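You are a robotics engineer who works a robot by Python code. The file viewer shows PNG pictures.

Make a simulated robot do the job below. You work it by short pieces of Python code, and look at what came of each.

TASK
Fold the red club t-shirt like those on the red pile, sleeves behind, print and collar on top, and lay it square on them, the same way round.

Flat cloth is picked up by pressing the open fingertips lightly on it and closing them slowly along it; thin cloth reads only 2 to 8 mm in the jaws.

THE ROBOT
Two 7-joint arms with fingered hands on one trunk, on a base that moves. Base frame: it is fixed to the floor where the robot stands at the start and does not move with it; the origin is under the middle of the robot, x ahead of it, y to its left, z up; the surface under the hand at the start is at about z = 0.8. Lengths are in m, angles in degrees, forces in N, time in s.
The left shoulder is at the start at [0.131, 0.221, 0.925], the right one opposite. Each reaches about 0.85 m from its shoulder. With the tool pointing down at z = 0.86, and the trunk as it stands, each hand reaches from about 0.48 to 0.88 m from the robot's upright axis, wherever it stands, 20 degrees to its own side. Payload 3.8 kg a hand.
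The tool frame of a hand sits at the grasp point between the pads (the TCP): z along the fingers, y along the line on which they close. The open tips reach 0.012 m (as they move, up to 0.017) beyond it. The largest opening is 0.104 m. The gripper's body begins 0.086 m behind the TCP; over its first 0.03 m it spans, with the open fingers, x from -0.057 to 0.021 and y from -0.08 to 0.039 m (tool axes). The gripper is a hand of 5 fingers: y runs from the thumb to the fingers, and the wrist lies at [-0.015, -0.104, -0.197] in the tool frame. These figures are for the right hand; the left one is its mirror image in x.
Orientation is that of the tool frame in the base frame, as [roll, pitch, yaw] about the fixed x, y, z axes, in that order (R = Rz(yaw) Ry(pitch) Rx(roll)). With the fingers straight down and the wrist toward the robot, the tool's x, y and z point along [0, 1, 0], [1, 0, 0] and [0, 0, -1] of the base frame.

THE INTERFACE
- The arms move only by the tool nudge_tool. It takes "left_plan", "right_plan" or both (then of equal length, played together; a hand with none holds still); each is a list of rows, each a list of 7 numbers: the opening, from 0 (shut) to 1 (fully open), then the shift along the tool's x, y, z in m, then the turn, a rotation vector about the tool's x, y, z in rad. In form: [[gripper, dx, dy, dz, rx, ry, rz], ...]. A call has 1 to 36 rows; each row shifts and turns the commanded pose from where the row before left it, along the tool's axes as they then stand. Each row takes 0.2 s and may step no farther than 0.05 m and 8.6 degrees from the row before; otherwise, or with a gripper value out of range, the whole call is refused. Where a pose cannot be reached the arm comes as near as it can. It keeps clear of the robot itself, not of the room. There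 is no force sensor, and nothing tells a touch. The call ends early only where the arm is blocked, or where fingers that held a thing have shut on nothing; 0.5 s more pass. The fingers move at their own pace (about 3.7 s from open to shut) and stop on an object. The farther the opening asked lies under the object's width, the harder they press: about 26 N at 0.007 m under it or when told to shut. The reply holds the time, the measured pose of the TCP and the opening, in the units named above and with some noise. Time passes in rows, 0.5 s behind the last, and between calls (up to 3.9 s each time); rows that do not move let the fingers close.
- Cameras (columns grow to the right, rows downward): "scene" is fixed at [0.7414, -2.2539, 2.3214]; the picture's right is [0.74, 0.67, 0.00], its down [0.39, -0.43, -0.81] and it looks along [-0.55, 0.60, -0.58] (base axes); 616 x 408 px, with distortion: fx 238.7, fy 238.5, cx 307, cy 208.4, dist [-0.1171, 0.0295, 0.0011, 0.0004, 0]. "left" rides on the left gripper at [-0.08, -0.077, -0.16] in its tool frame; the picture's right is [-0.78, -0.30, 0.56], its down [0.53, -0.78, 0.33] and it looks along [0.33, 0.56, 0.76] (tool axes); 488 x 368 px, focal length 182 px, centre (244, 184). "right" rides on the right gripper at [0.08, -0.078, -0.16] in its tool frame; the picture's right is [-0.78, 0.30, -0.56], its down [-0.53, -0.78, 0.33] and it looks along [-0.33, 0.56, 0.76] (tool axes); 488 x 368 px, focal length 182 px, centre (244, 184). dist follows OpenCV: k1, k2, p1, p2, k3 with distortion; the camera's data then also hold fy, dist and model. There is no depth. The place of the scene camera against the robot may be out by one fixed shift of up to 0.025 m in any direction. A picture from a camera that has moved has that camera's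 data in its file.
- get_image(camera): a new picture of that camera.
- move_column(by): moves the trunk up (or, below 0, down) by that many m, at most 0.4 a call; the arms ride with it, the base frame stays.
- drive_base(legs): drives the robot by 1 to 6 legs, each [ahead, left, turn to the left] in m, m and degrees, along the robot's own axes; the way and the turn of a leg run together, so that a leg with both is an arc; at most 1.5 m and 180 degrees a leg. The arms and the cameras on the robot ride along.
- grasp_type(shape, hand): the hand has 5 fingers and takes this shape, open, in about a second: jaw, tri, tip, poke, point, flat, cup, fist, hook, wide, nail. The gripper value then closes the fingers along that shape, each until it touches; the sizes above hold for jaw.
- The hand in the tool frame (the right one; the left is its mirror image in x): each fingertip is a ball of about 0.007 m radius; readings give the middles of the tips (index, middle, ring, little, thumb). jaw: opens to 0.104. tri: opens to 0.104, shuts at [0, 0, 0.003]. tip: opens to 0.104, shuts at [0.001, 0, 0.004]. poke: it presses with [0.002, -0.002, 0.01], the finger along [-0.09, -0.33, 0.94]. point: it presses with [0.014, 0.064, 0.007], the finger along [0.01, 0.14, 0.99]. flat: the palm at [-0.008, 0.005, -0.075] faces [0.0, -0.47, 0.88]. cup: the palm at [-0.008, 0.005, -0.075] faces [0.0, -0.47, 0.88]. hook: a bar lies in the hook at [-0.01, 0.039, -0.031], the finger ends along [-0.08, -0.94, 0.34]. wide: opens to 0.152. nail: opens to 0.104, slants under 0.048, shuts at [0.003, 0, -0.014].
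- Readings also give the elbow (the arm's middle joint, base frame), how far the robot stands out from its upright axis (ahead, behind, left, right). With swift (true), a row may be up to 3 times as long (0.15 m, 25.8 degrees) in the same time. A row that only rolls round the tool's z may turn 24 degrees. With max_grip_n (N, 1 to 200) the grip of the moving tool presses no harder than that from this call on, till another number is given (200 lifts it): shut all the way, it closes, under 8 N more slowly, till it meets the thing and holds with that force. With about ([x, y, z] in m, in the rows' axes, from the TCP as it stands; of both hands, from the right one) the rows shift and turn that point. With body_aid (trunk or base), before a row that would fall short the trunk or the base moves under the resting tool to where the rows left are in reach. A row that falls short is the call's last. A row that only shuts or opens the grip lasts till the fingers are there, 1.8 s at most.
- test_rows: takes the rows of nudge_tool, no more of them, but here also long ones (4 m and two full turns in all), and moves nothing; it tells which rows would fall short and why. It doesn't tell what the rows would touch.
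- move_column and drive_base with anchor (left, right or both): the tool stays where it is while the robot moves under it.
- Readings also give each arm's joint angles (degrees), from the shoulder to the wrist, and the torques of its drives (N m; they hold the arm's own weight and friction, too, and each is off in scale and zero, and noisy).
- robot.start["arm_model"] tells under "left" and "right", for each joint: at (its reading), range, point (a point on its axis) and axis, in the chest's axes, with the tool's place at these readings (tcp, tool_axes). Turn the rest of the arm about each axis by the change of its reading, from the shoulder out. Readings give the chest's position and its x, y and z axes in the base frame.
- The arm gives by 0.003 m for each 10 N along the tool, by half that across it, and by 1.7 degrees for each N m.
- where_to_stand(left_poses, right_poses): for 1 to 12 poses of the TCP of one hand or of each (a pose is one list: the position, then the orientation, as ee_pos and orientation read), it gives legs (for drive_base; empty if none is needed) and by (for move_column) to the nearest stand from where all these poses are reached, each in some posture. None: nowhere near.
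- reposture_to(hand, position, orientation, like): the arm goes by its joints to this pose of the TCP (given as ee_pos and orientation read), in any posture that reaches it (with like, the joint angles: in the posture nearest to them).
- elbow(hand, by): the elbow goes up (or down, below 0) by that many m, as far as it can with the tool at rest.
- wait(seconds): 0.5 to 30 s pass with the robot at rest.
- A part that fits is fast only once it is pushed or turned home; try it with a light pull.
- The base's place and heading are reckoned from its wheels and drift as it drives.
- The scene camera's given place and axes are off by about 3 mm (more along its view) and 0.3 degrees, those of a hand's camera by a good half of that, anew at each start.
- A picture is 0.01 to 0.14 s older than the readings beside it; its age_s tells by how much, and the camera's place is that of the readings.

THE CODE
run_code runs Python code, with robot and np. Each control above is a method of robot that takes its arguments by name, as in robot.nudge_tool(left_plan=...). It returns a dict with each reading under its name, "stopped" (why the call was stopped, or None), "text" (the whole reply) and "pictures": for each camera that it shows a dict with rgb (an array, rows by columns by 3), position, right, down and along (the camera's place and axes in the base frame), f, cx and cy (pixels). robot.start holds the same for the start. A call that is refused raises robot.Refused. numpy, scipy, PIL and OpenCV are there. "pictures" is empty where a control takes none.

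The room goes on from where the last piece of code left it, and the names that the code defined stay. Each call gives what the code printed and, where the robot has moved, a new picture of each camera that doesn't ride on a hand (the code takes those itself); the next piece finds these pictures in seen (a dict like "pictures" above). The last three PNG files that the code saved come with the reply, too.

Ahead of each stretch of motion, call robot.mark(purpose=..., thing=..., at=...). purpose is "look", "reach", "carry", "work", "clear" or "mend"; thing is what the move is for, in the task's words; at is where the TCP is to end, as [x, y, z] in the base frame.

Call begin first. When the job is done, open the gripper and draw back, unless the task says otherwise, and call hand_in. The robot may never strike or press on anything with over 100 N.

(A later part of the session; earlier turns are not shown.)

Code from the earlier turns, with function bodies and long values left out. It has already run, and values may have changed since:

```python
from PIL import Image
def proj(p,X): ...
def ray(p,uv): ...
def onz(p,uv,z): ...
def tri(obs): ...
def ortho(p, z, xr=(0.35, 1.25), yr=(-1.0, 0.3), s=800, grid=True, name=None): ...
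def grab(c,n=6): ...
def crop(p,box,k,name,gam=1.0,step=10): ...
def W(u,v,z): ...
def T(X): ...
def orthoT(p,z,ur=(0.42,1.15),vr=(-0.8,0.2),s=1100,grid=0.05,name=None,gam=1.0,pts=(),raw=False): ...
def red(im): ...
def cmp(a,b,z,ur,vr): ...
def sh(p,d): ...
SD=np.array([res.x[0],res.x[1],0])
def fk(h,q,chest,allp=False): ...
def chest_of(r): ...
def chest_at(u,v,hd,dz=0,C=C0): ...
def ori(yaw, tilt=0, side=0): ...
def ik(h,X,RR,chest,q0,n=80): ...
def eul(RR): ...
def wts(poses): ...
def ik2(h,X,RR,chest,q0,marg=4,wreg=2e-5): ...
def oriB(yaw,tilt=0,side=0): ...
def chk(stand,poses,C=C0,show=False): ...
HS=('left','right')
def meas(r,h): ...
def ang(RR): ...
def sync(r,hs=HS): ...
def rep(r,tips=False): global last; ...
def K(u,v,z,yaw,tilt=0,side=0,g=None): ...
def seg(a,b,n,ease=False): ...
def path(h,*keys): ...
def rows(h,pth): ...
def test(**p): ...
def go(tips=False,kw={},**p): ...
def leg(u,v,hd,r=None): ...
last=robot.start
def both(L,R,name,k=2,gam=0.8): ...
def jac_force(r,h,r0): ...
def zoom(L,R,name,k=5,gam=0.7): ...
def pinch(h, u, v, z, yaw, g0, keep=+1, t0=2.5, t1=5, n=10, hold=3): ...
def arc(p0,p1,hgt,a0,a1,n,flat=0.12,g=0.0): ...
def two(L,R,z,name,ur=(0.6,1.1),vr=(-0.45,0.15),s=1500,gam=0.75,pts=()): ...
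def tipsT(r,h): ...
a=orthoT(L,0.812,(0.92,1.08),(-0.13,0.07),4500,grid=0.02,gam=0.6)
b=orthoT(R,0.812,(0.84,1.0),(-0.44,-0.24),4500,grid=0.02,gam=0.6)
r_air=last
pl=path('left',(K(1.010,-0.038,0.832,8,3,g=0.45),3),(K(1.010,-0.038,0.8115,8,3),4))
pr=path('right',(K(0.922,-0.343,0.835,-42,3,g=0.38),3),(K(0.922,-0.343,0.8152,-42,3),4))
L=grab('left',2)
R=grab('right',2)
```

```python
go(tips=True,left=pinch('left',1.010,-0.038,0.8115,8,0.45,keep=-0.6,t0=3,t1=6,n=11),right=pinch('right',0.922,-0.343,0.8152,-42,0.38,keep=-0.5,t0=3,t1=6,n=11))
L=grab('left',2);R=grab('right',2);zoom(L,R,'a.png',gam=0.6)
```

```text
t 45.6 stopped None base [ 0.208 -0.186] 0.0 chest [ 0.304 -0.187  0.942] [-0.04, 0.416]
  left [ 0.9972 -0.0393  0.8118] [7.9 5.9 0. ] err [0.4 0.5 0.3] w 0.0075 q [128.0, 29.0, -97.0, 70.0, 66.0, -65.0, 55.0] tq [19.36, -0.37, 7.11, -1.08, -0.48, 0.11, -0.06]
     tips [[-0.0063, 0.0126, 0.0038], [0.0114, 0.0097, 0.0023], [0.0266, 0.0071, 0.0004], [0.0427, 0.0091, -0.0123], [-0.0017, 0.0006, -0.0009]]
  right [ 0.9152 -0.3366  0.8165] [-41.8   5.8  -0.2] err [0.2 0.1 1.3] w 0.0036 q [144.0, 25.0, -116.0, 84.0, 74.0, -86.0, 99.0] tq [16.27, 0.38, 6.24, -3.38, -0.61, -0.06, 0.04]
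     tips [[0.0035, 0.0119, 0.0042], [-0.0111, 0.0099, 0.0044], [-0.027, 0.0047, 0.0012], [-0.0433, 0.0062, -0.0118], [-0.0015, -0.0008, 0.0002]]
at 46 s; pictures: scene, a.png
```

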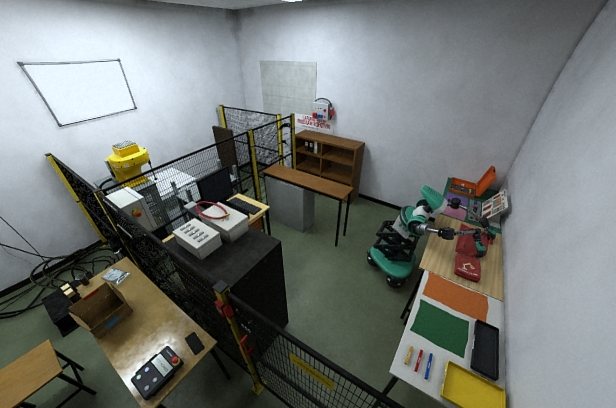

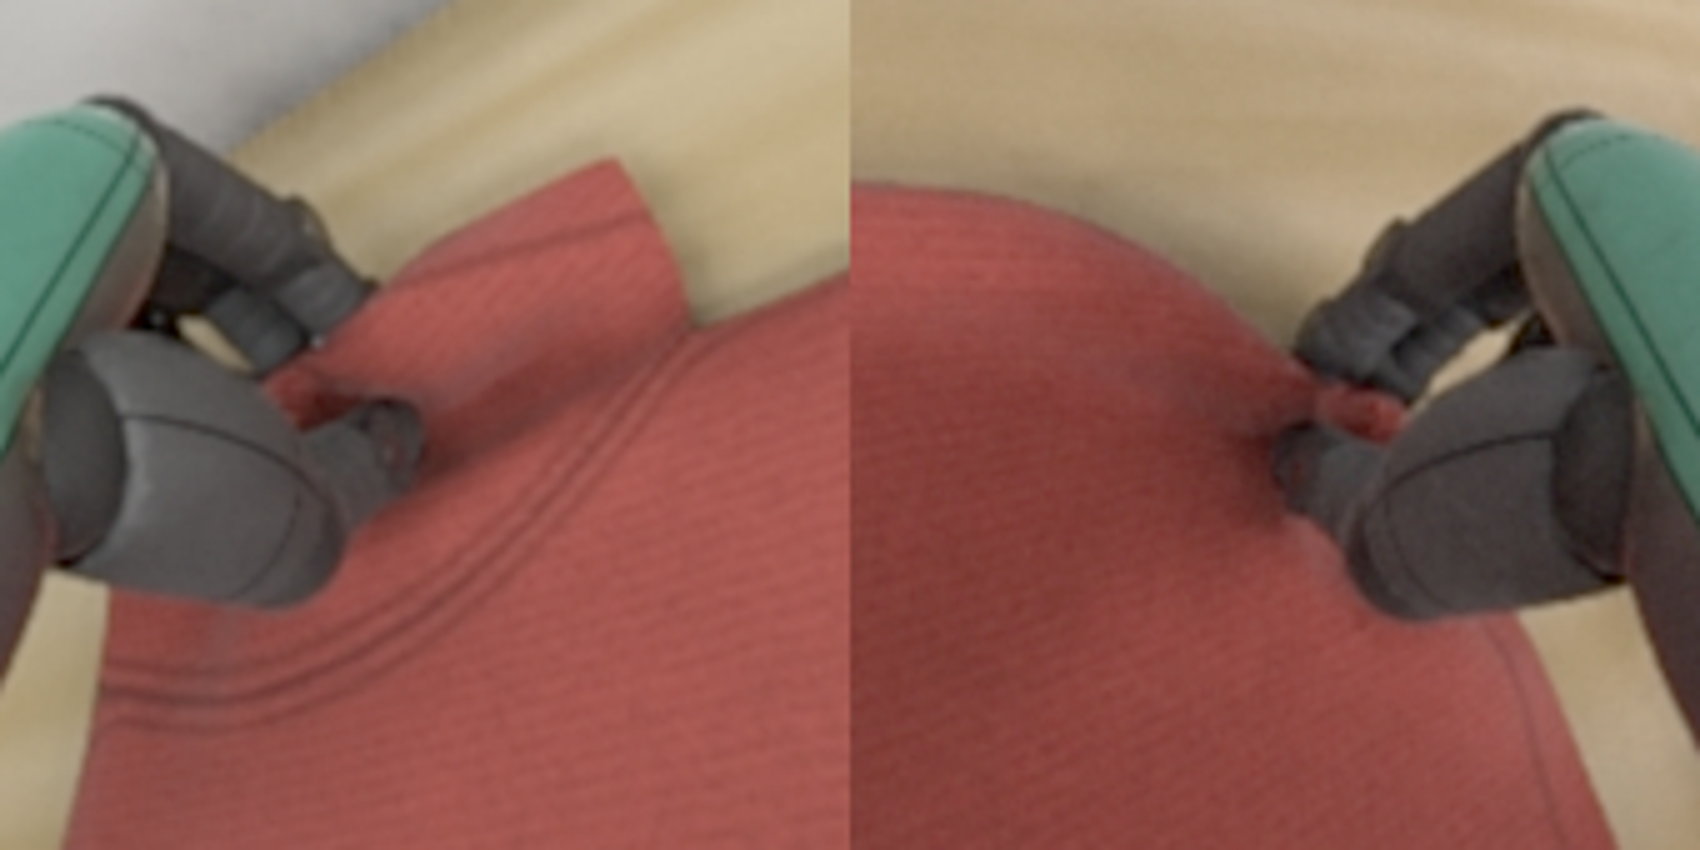

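```python
AL=arc((0.997,-0.039,0.812),(0.772,-0.036,0.84),0.10,(8,6),(-6,18),20)
AR=arc((0.915,-0.337,0.816),(0.835,-0.342,0.83),0.036,(-42,6),(5,22),20)
test(left=AL,right=AR)
robot.mark(purpose='work',thing='fold the far side and sleeve of the red club t-shirt behind',at=W(0.772,-0.036,0.84).tolist())
go(left=AL[:17],right=AR[:17])
L=grab('left',3);R=grab('right',3);both(L,R,'c.png');two(L,R,0.812,'a.png',ur=(0.62,1.02))
S=grab('scene',6);crop(S,(440,205,510,275),12,'b.png',0.7)
```

```text
left 20 max step 0.018 0.9
right 20 max step 0.007 2.5
every row is in reach
left fingertips at the last pose, as now bent (base frame): [[0.783, 0.076, 0.84], [0.778, 0.093, 0.841], [0.775, 0.108, 0.842], [0.772, 0.124, 0.854], [0.769, 0.08, 0.841]]
right fingertips at the last pose, as now bent (base frame): [[0.889, -0.205, 0.831], [0.89, -0.22, 0.831], [0.888, -0.237, 0.831], [0.888, -0.253, 0.844], [0.877, -0.213, 0.83]]
t 49.5 stopped None base [ 0.208 -0.186] 0.2 chest [ 0.305 -0.187  0.94 ] [-0.04, 0.416]
  left [ 0.7948 -0.0364  0.8767] [-3.8 15.8 -0.3] err [ 0.8 -0.2 -0.1] w 0.0072 q [138.0, 62.0, -91.0, 128.0, 62.0, -74.0, 67.0] tq [11.59, -2.19, 7.61, -1.43, -0.86, 0.29, -0.01]
  right [ 0.8429 -0.3408  0.8431] [-2.1 19.2  0.1] err [0.1 0.8 0.4] w 0.0033 q [150.0, 55.0, -114.0, 123.0, 53.0, -66.0, 81.0] tq [12.0, -2.51, 7.75, -3.18, -0.84, 0.16, 0.04]
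at 51 s; pictures: scene, c.png, a.png, b.png
```

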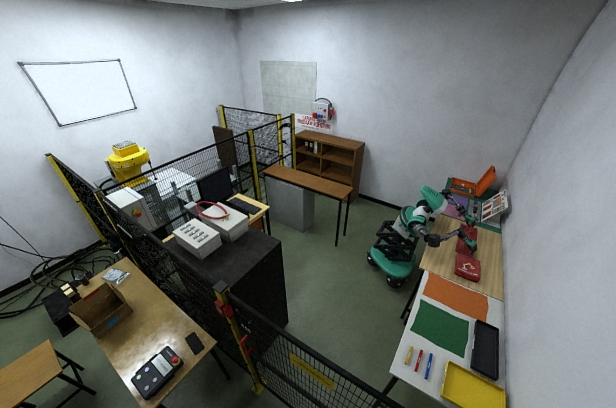

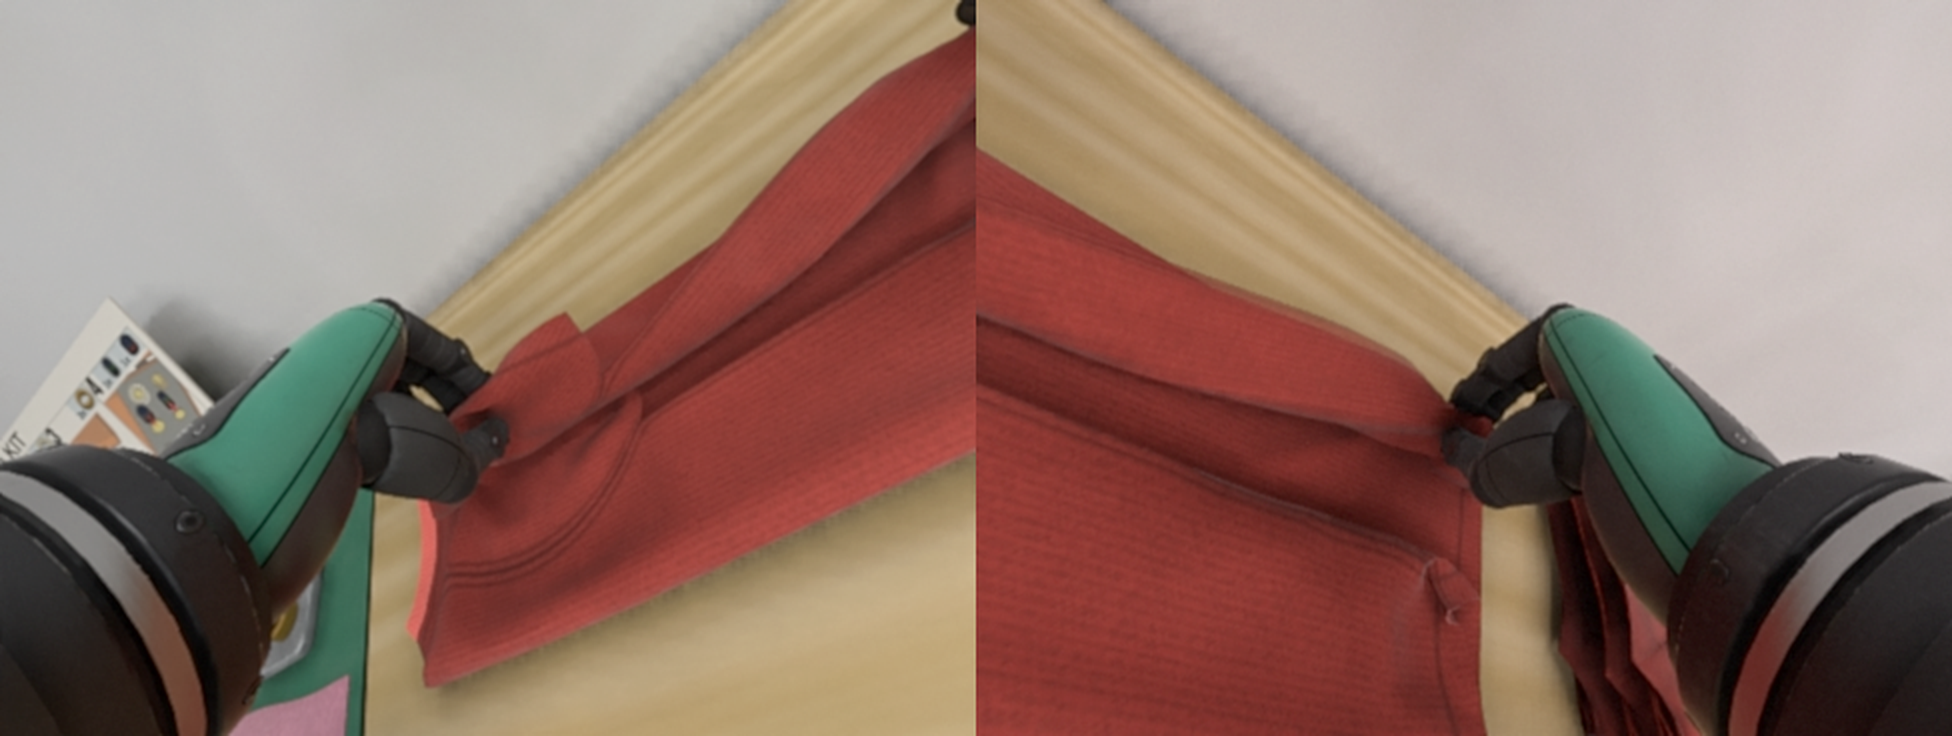

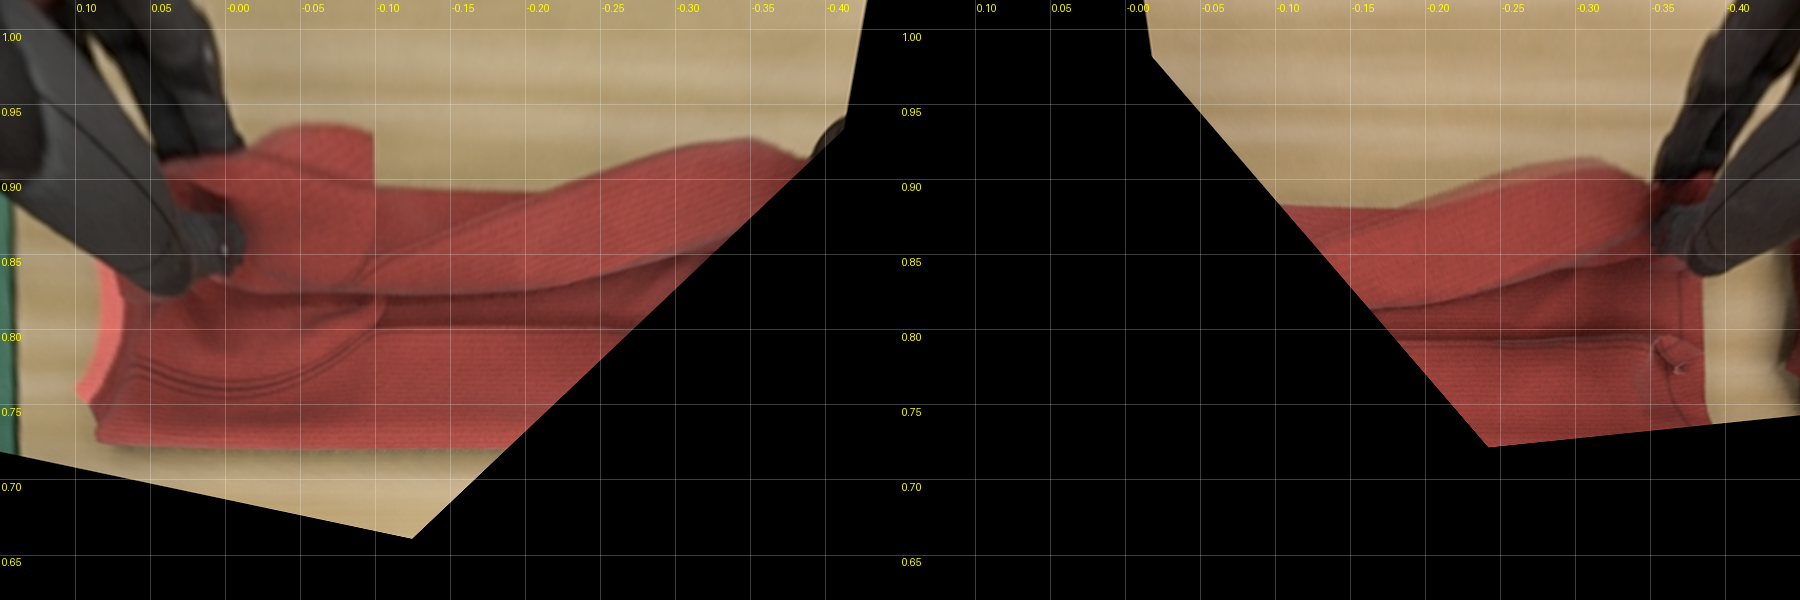

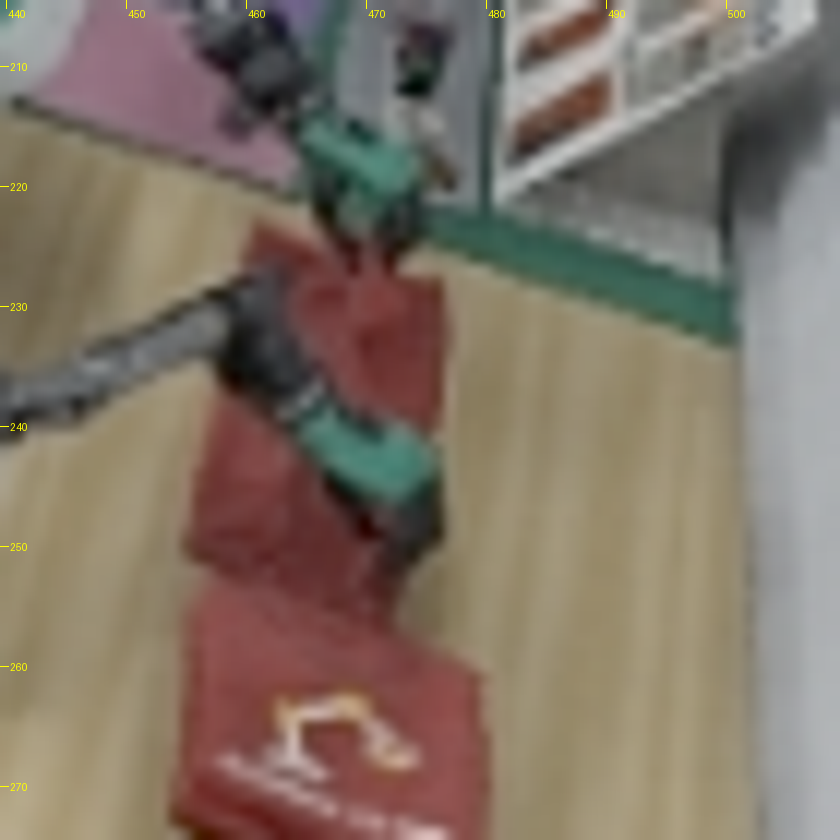

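```python
Sc=sh(grab('scene',10),SD)
orthoT(Sc,0.815,(0.62,1.05),(-0.5,0.2),1500,name='a.png',gam=0.7)
crop(R,(0,60,330,330),4,'b.png',0.55,20);crop(L,(180,0,488,350),4,'c.png',0.55,20)
print(T(L['position']),T(R['position']))
```

```text
[ 0.67156068 -0.10823257  1.0097    ] [ 0.71994295 -0.25629329  0.9695    ]
at 51 s; pictures: a.png, b.png, c.png
```

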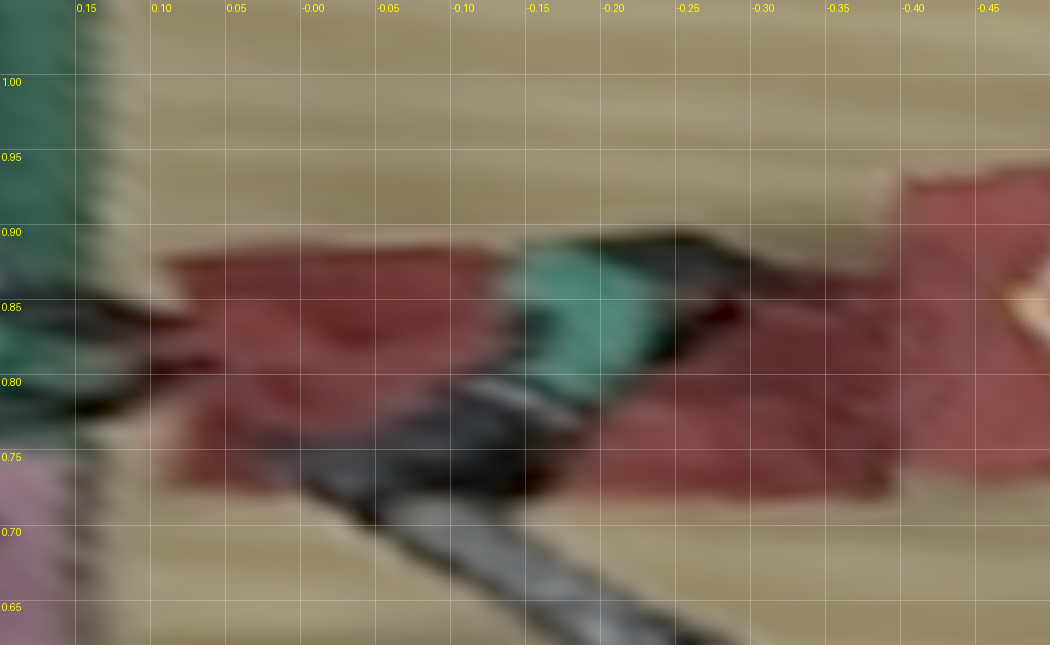

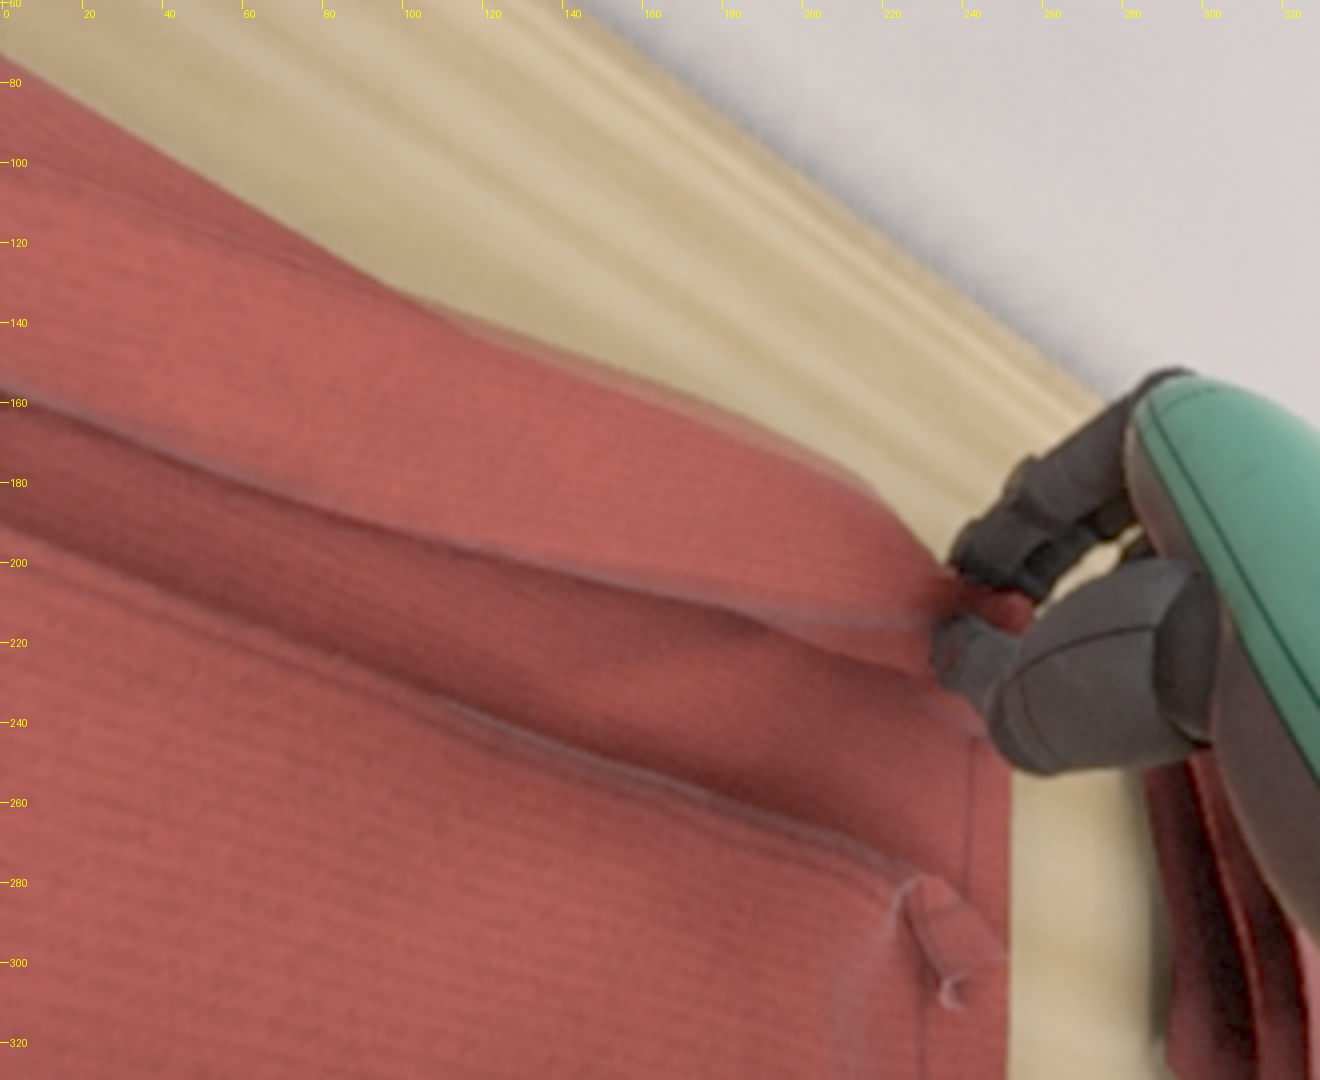

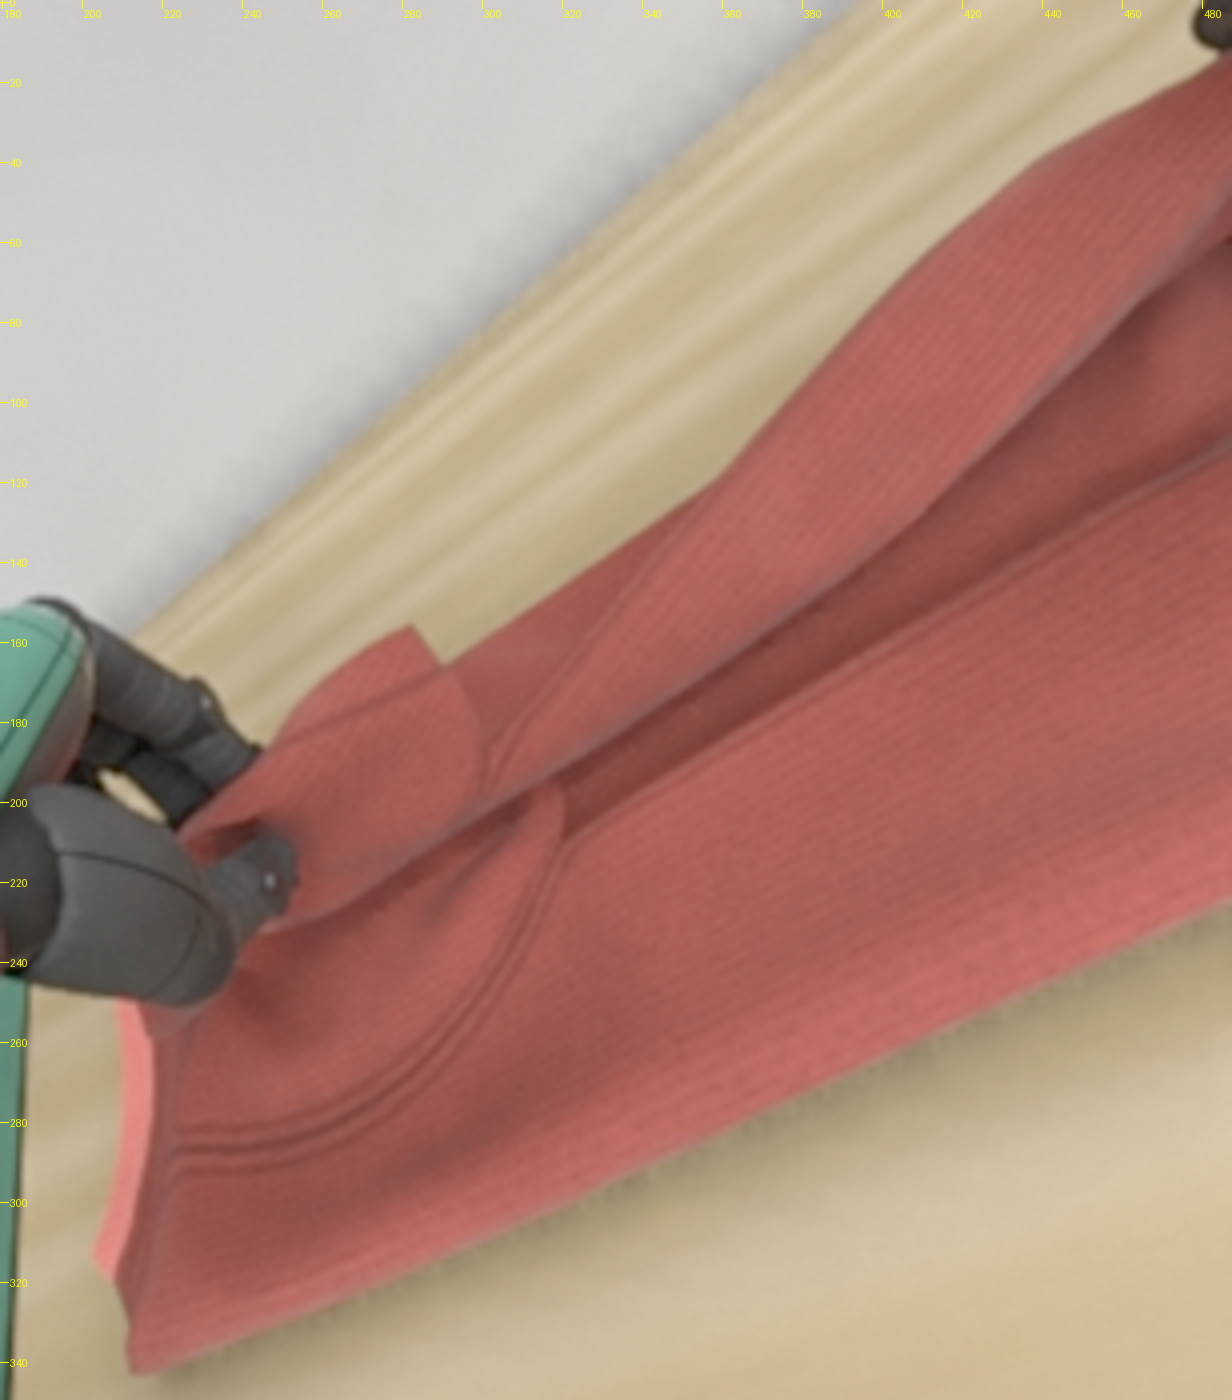

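```python
robot.mark(purpose='mend',thing='far side fold of the red club t-shirt, too narrow; regrip at the hem edge',at=W(0.94,-0.35,0.85).tolist())
pl=path('left',(K(0.86,-0.037,0.888,0,12),4),(K(0.912,-0.038,0.882,4,8),5))
pr=path('right',(K(0.89,-0.339,0.838,-18,12),4),(K(0.92,-0.338,0.8175,-30,4),5))
pl+= [pl[-1]]*12
pr+= seg(pr[-1],K(0.943,-0.351,0.8165,-30,2,g=0.42),8); pr+=seg(pr[-1],K(0.943,-0.345,0.868,-25,4,g=0.42),4)
test(left=pl,right=pr)
go(left=pl,right=pr)
L=grab('left',3);R=grab('right',3);both(L,R,'c.png',gam=0.65);two(L,R,0.812,'a.png',ur=(0.66,1.06))
Sc=sh(grab('scene',8),SD);orthoT(Sc,0.815,(0.62,1.05),(-0.5,0.2),1500,name='b.png',gam=0.7)
```

```text
left 21 max step 0.017 1.4
right 21 max step 0.013 4.4
every row is in reach
left fingertips at the last pose, as now bent (base frame): [[0.923, 0.097, 0.879], [0.915, 0.113, 0.88], [0.908, 0.128, 0.882], [0.906, 0.144, 0.895], [0.908, 0.098, 0.882]]
right fingertips at the last pose, as now bent (base frame): [[0.997, -0.199, 0.864], [0.99, -0.212, 0.865], [0.981, -0.226, 0.869], [0.977, -0.242, 0.881], [0.983, -0.2, 0.868]]
t 55.4 stopped None base [ 0.208 -0.186] 0.2 chest [ 0.305 -0.187  0.94 ] [-0.04, 0.416]
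  left [ 0.9126 -0.0376  0.8818] [ 3.9  7.9 -0.1] err [ 0.6  0.4 -0.2] w 0.0072 q [135.0, 42.0, -92.0, 94.0, 68.0, -74.0, 59.0] tq [16.63, -1.85, 8.59, -1.29, -0.76, 0.41, 0.0]
  right [ 0.9436 -0.3449  0.8693] [-25.    3.8  -0.1] err [0.6 0.1 1.3] w 0.0444 q [144.0, 29.0, -109.0, 79.0, 76.0, -78.0, 75.0] tq [17.19, 0.05, 7.4, -3.18, -0.71, 0.2, 0.1]
at 55 s; pictures: scene, c.png, a.png, b.png
```

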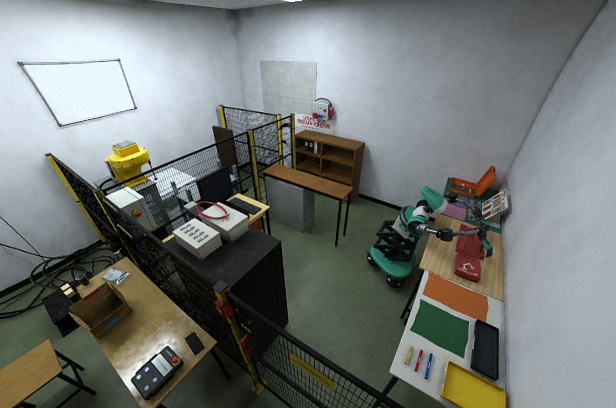

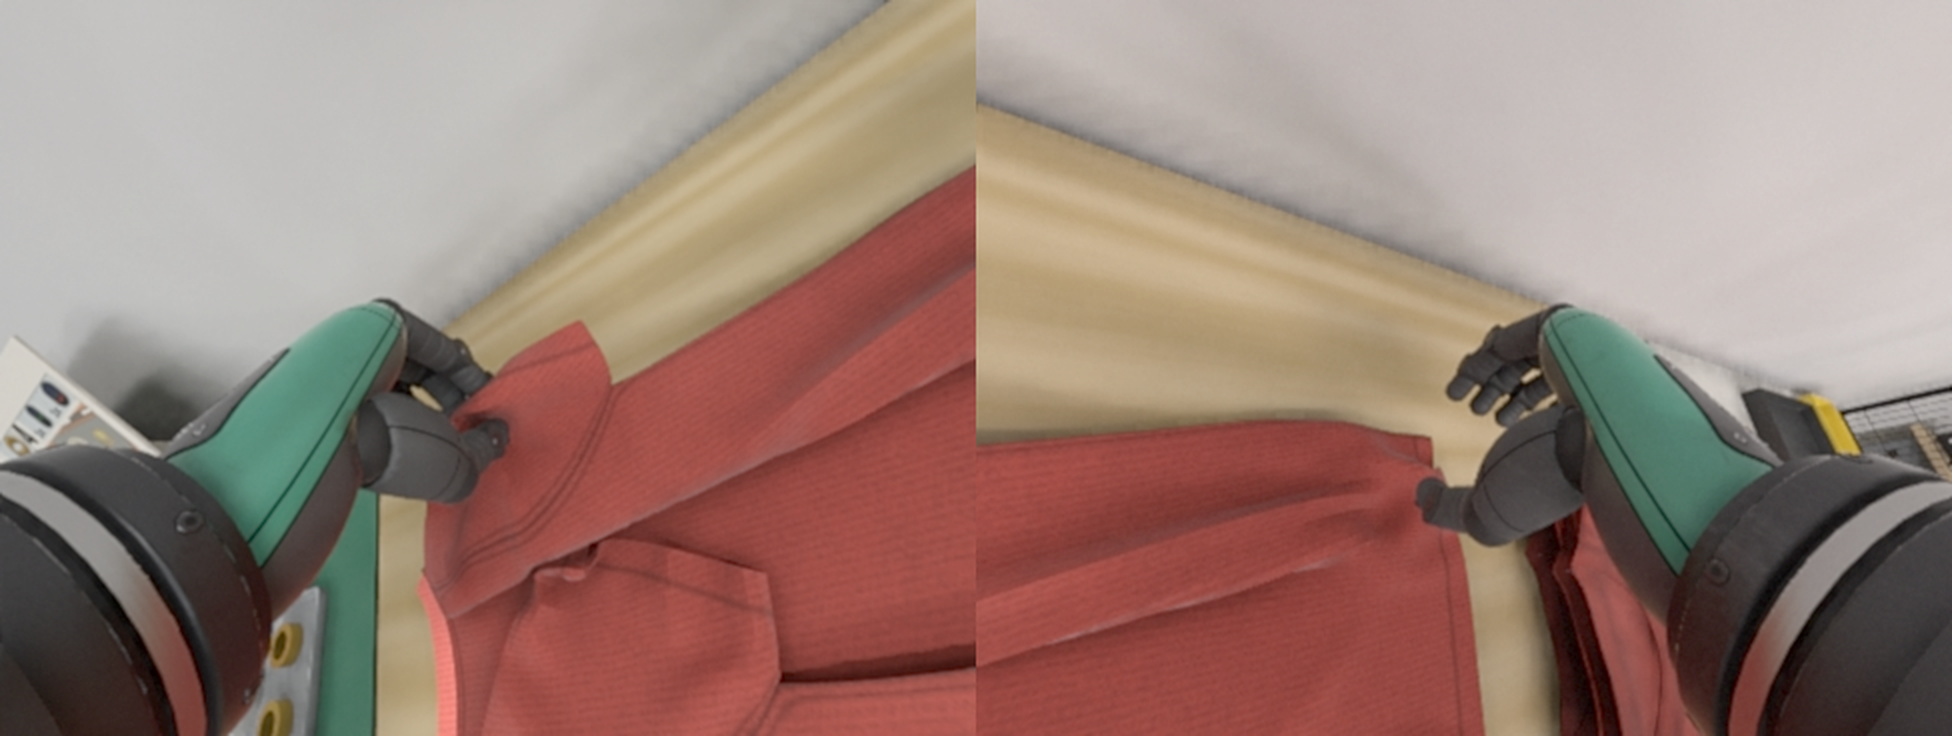

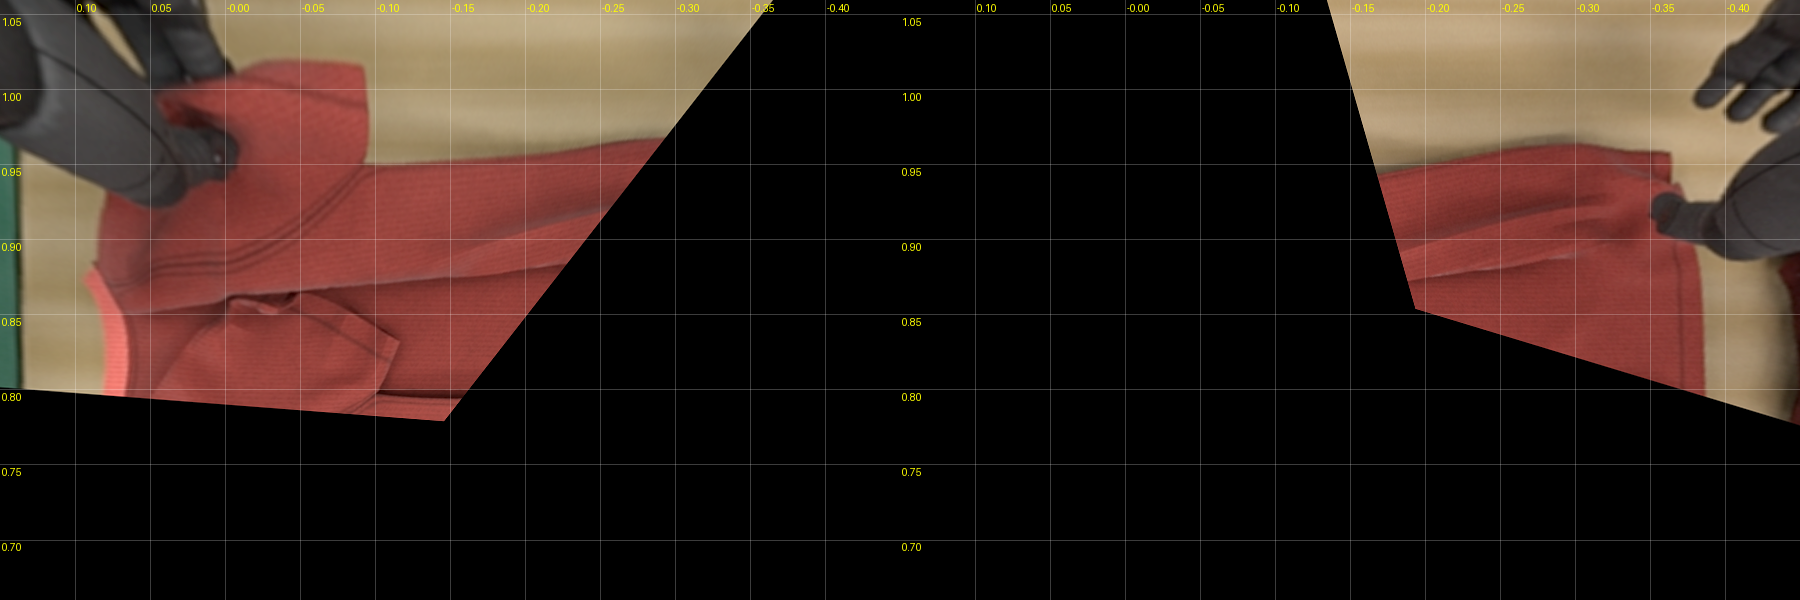

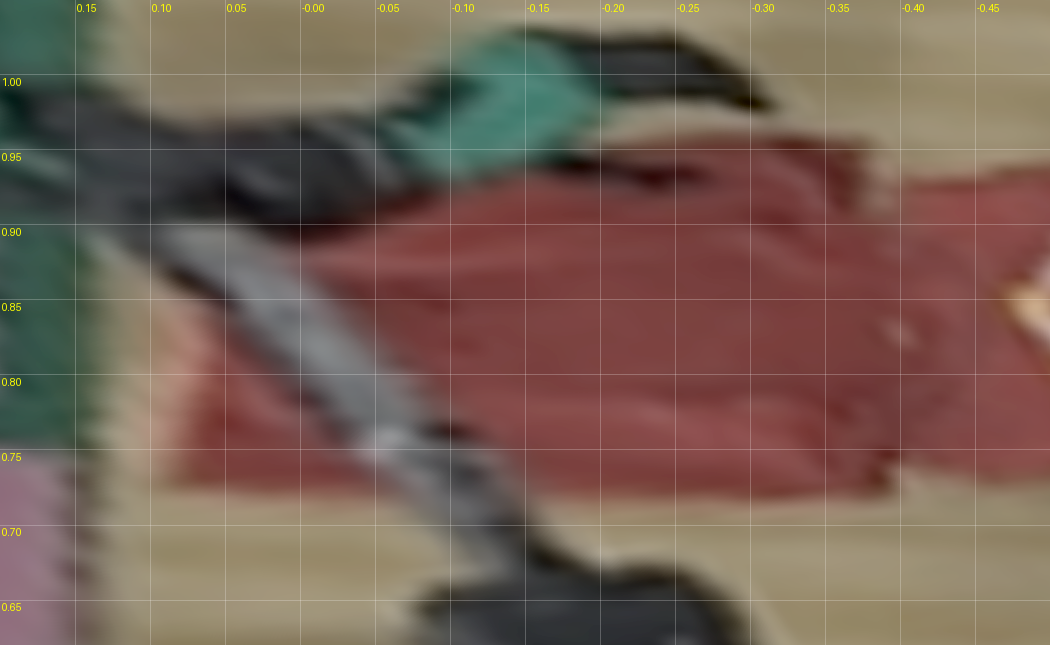

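```python
def KF(h,u,v,zb,yaw,tilt,g,who='f'):
    # pose from the ball centre of the fingers (f) or the thumb (t)
    RR=ori(yaw,tilt); y=0.007+g*0.052
    loc=np.array([(-0.0025 if h=='right' else 0.0025),y,0.004]) if who=='f' else np.array([0,-y-0.001,0.003])
    return (W(u,v,zb)-RR@loc,RR,g)
r_air=last
pr=path('right',(KF('right',0.951,-0.356,0.830,-33,-16,0.30),4),(KF('right',0.951,-0.356,0.8125,-33,-16,0.30),3),(KF('right',0.986,-0.377,0.8125,-45,-8,0.30),7))
pl=path('left',(K(0.925,-0.038,0.905,6,6),7),(K(1.0,-0.038,0.85,8,6),7))
test(left=pl,right=pr)
go(left=pl,right=pr)
print(jac_force(last,'right',r_air))
L=grab('left',3);R=grab('right',3);both(L,R,'c.png',gam=0.65);two(L,R,0.81,'a.png',ur=(0.66,1.1));zoom(L,R,'b.png',gam=0.6)
```

```text
left 14 max step 0.013 0.4
right 14 max step 0.007 5.4
every row is in reach
left fingertips at the last pose, as now bent (base frame): [[1.01, 0.112, 0.847], [1.001, 0.127, 0.847], [0.993, 0.141, 0.85], [0.99, 0.157, 0.862], [0.996, 0.112, 0.851]]
right fingertips at the last pose, as now bent (base frame): [[1.041, -0.22, 0.812], [1.032, -0.235, 0.812], [1.022, -0.249, 0.816], [1.017, -0.264, 0.827], [0.992, -0.191, 0.821]]
t 58.7 stopped None base [ 0.208 -0.186] 0.2 chest [ 0.305 -0.187  0.941] [-0.04, 0.416]
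  left [ 1.0003 -0.0374  0.8501] [7.9 5.9 0. ] err [0.3 0.6 0.1] w 0.0072 q [130.0, 27.0, -94.0, 66.0, 68.0, -69.0, 51.0] tq [20.02, -0.61, 7.7, -0.77, -0.59, 0.42, -0.03]
  right [ 0.9724 -0.3596  0.8215] [-44.9  -8.3   0.1] err [0.  0.2 1.9] w 0.0315 q [135.0, 17.0, -109.0, 52.0, 84.0, -85.0, 77.0] tq [17.7, 0.32, 4.75, -2.87, -0.66, 0.22, 0.09]
[-1.1 -1.7 -0.4]
at 59 s; pictures: scene, c.png, a.png, b.png
```

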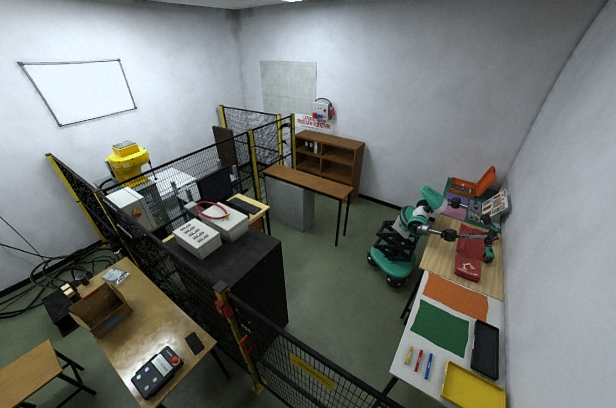

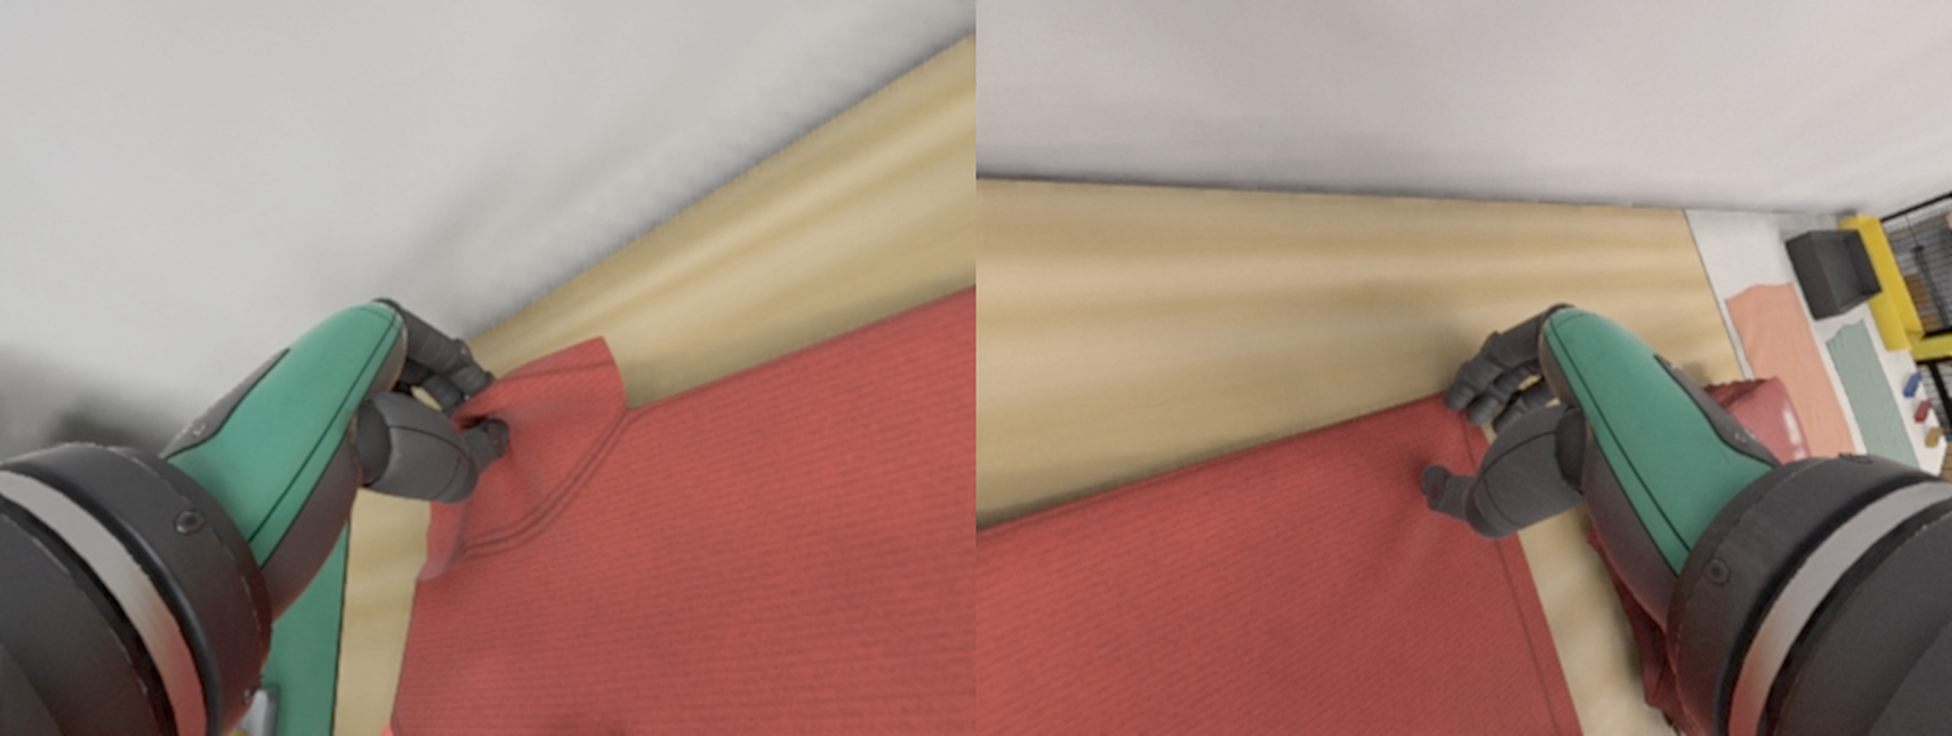

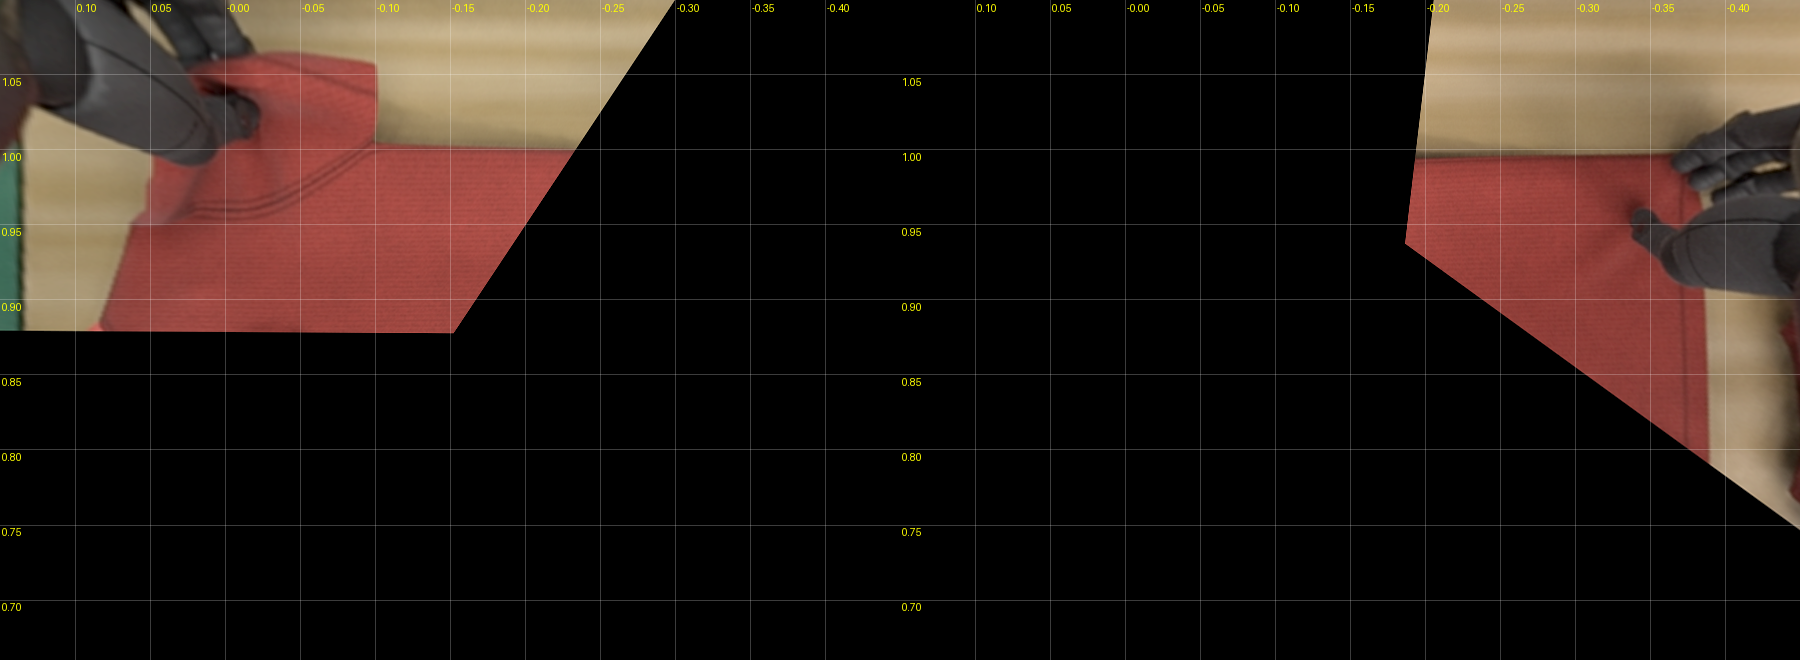

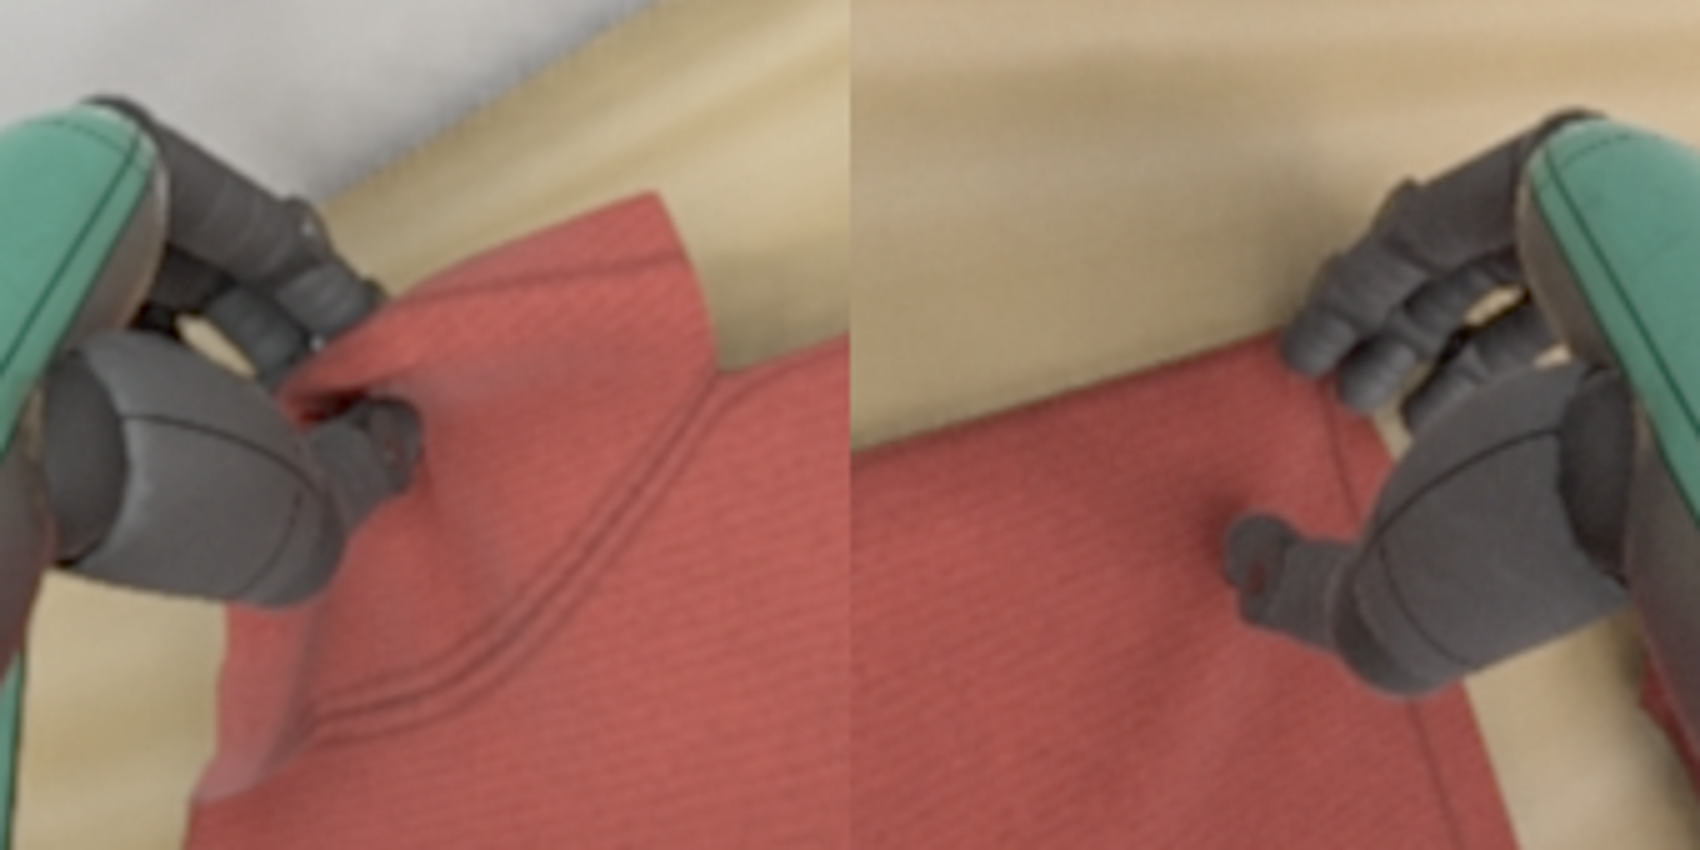

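```python
k0=KF('right',0.986,-0.377,0.8118,-50,1.8,0.30)
tp=T(k0[0]+k0[1]@np.array([0,-0.008-0.30*0.052,0.003]));print(tp)
pr=path('right',(k0,3))+[KF('right',tp[0],tp[1],0.8118,-50,1.8+1.2*s,0.30-0.16*s,'t') for s in np.linspace(0,1,7)[1:]]
go(tips=True,right=pr)
R=grab('right',2);zoom(L,R,'b.png',gam=0.6)
```

```text
[ 0.95821279 -0.33999518  0.81134833]
t 61.4 stopped None base [ 0.208 -0.186] 0.2 chest [ 0.305 -0.187  0.942] [-0.04, 0.416]
  left [ 1.0006 -0.0378  0.8496] [7.9 5.9 0. ] err [ 0.6  0.2 -0.4] w 0.0072 q [130.0, 27.0, -94.0, 66.0, 68.0, -68.0, 51.0] tq [19.73, -1.21, 7.64, -1.17, -0.68, 0.49, 0.01]
     tips [[-0.0063, 0.0126, 0.0038], [0.011, 0.009, 0.0027], [0.0267, 0.0068, 0.0003], [0.0427, 0.0091, -0.0123], [-0.0011, 0.0001, -0.0007]]
  right [ 0.9681 -0.3516  0.8173] [-49.8   2.6  -0.1] err [ 0.2 -0.   1.7] w 0.0108 q [138.0, 16.0, -115.0, 61.0, 78.0, -86.0, 92.0] tq [17.98, -0.01, 5.61, -3.5, -0.41, -0.04, 0.0]
     tips [[0.0063, 0.0101, 0.0029], [-0.0109, 0.0123, 0.0027], [-0.0281, 0.008, 0.0014], [-0.0426, 0.0093, -0.0114], [0.0003, -0.008, 0.0009]]
at 61 s; pictures: scene, b.png
```

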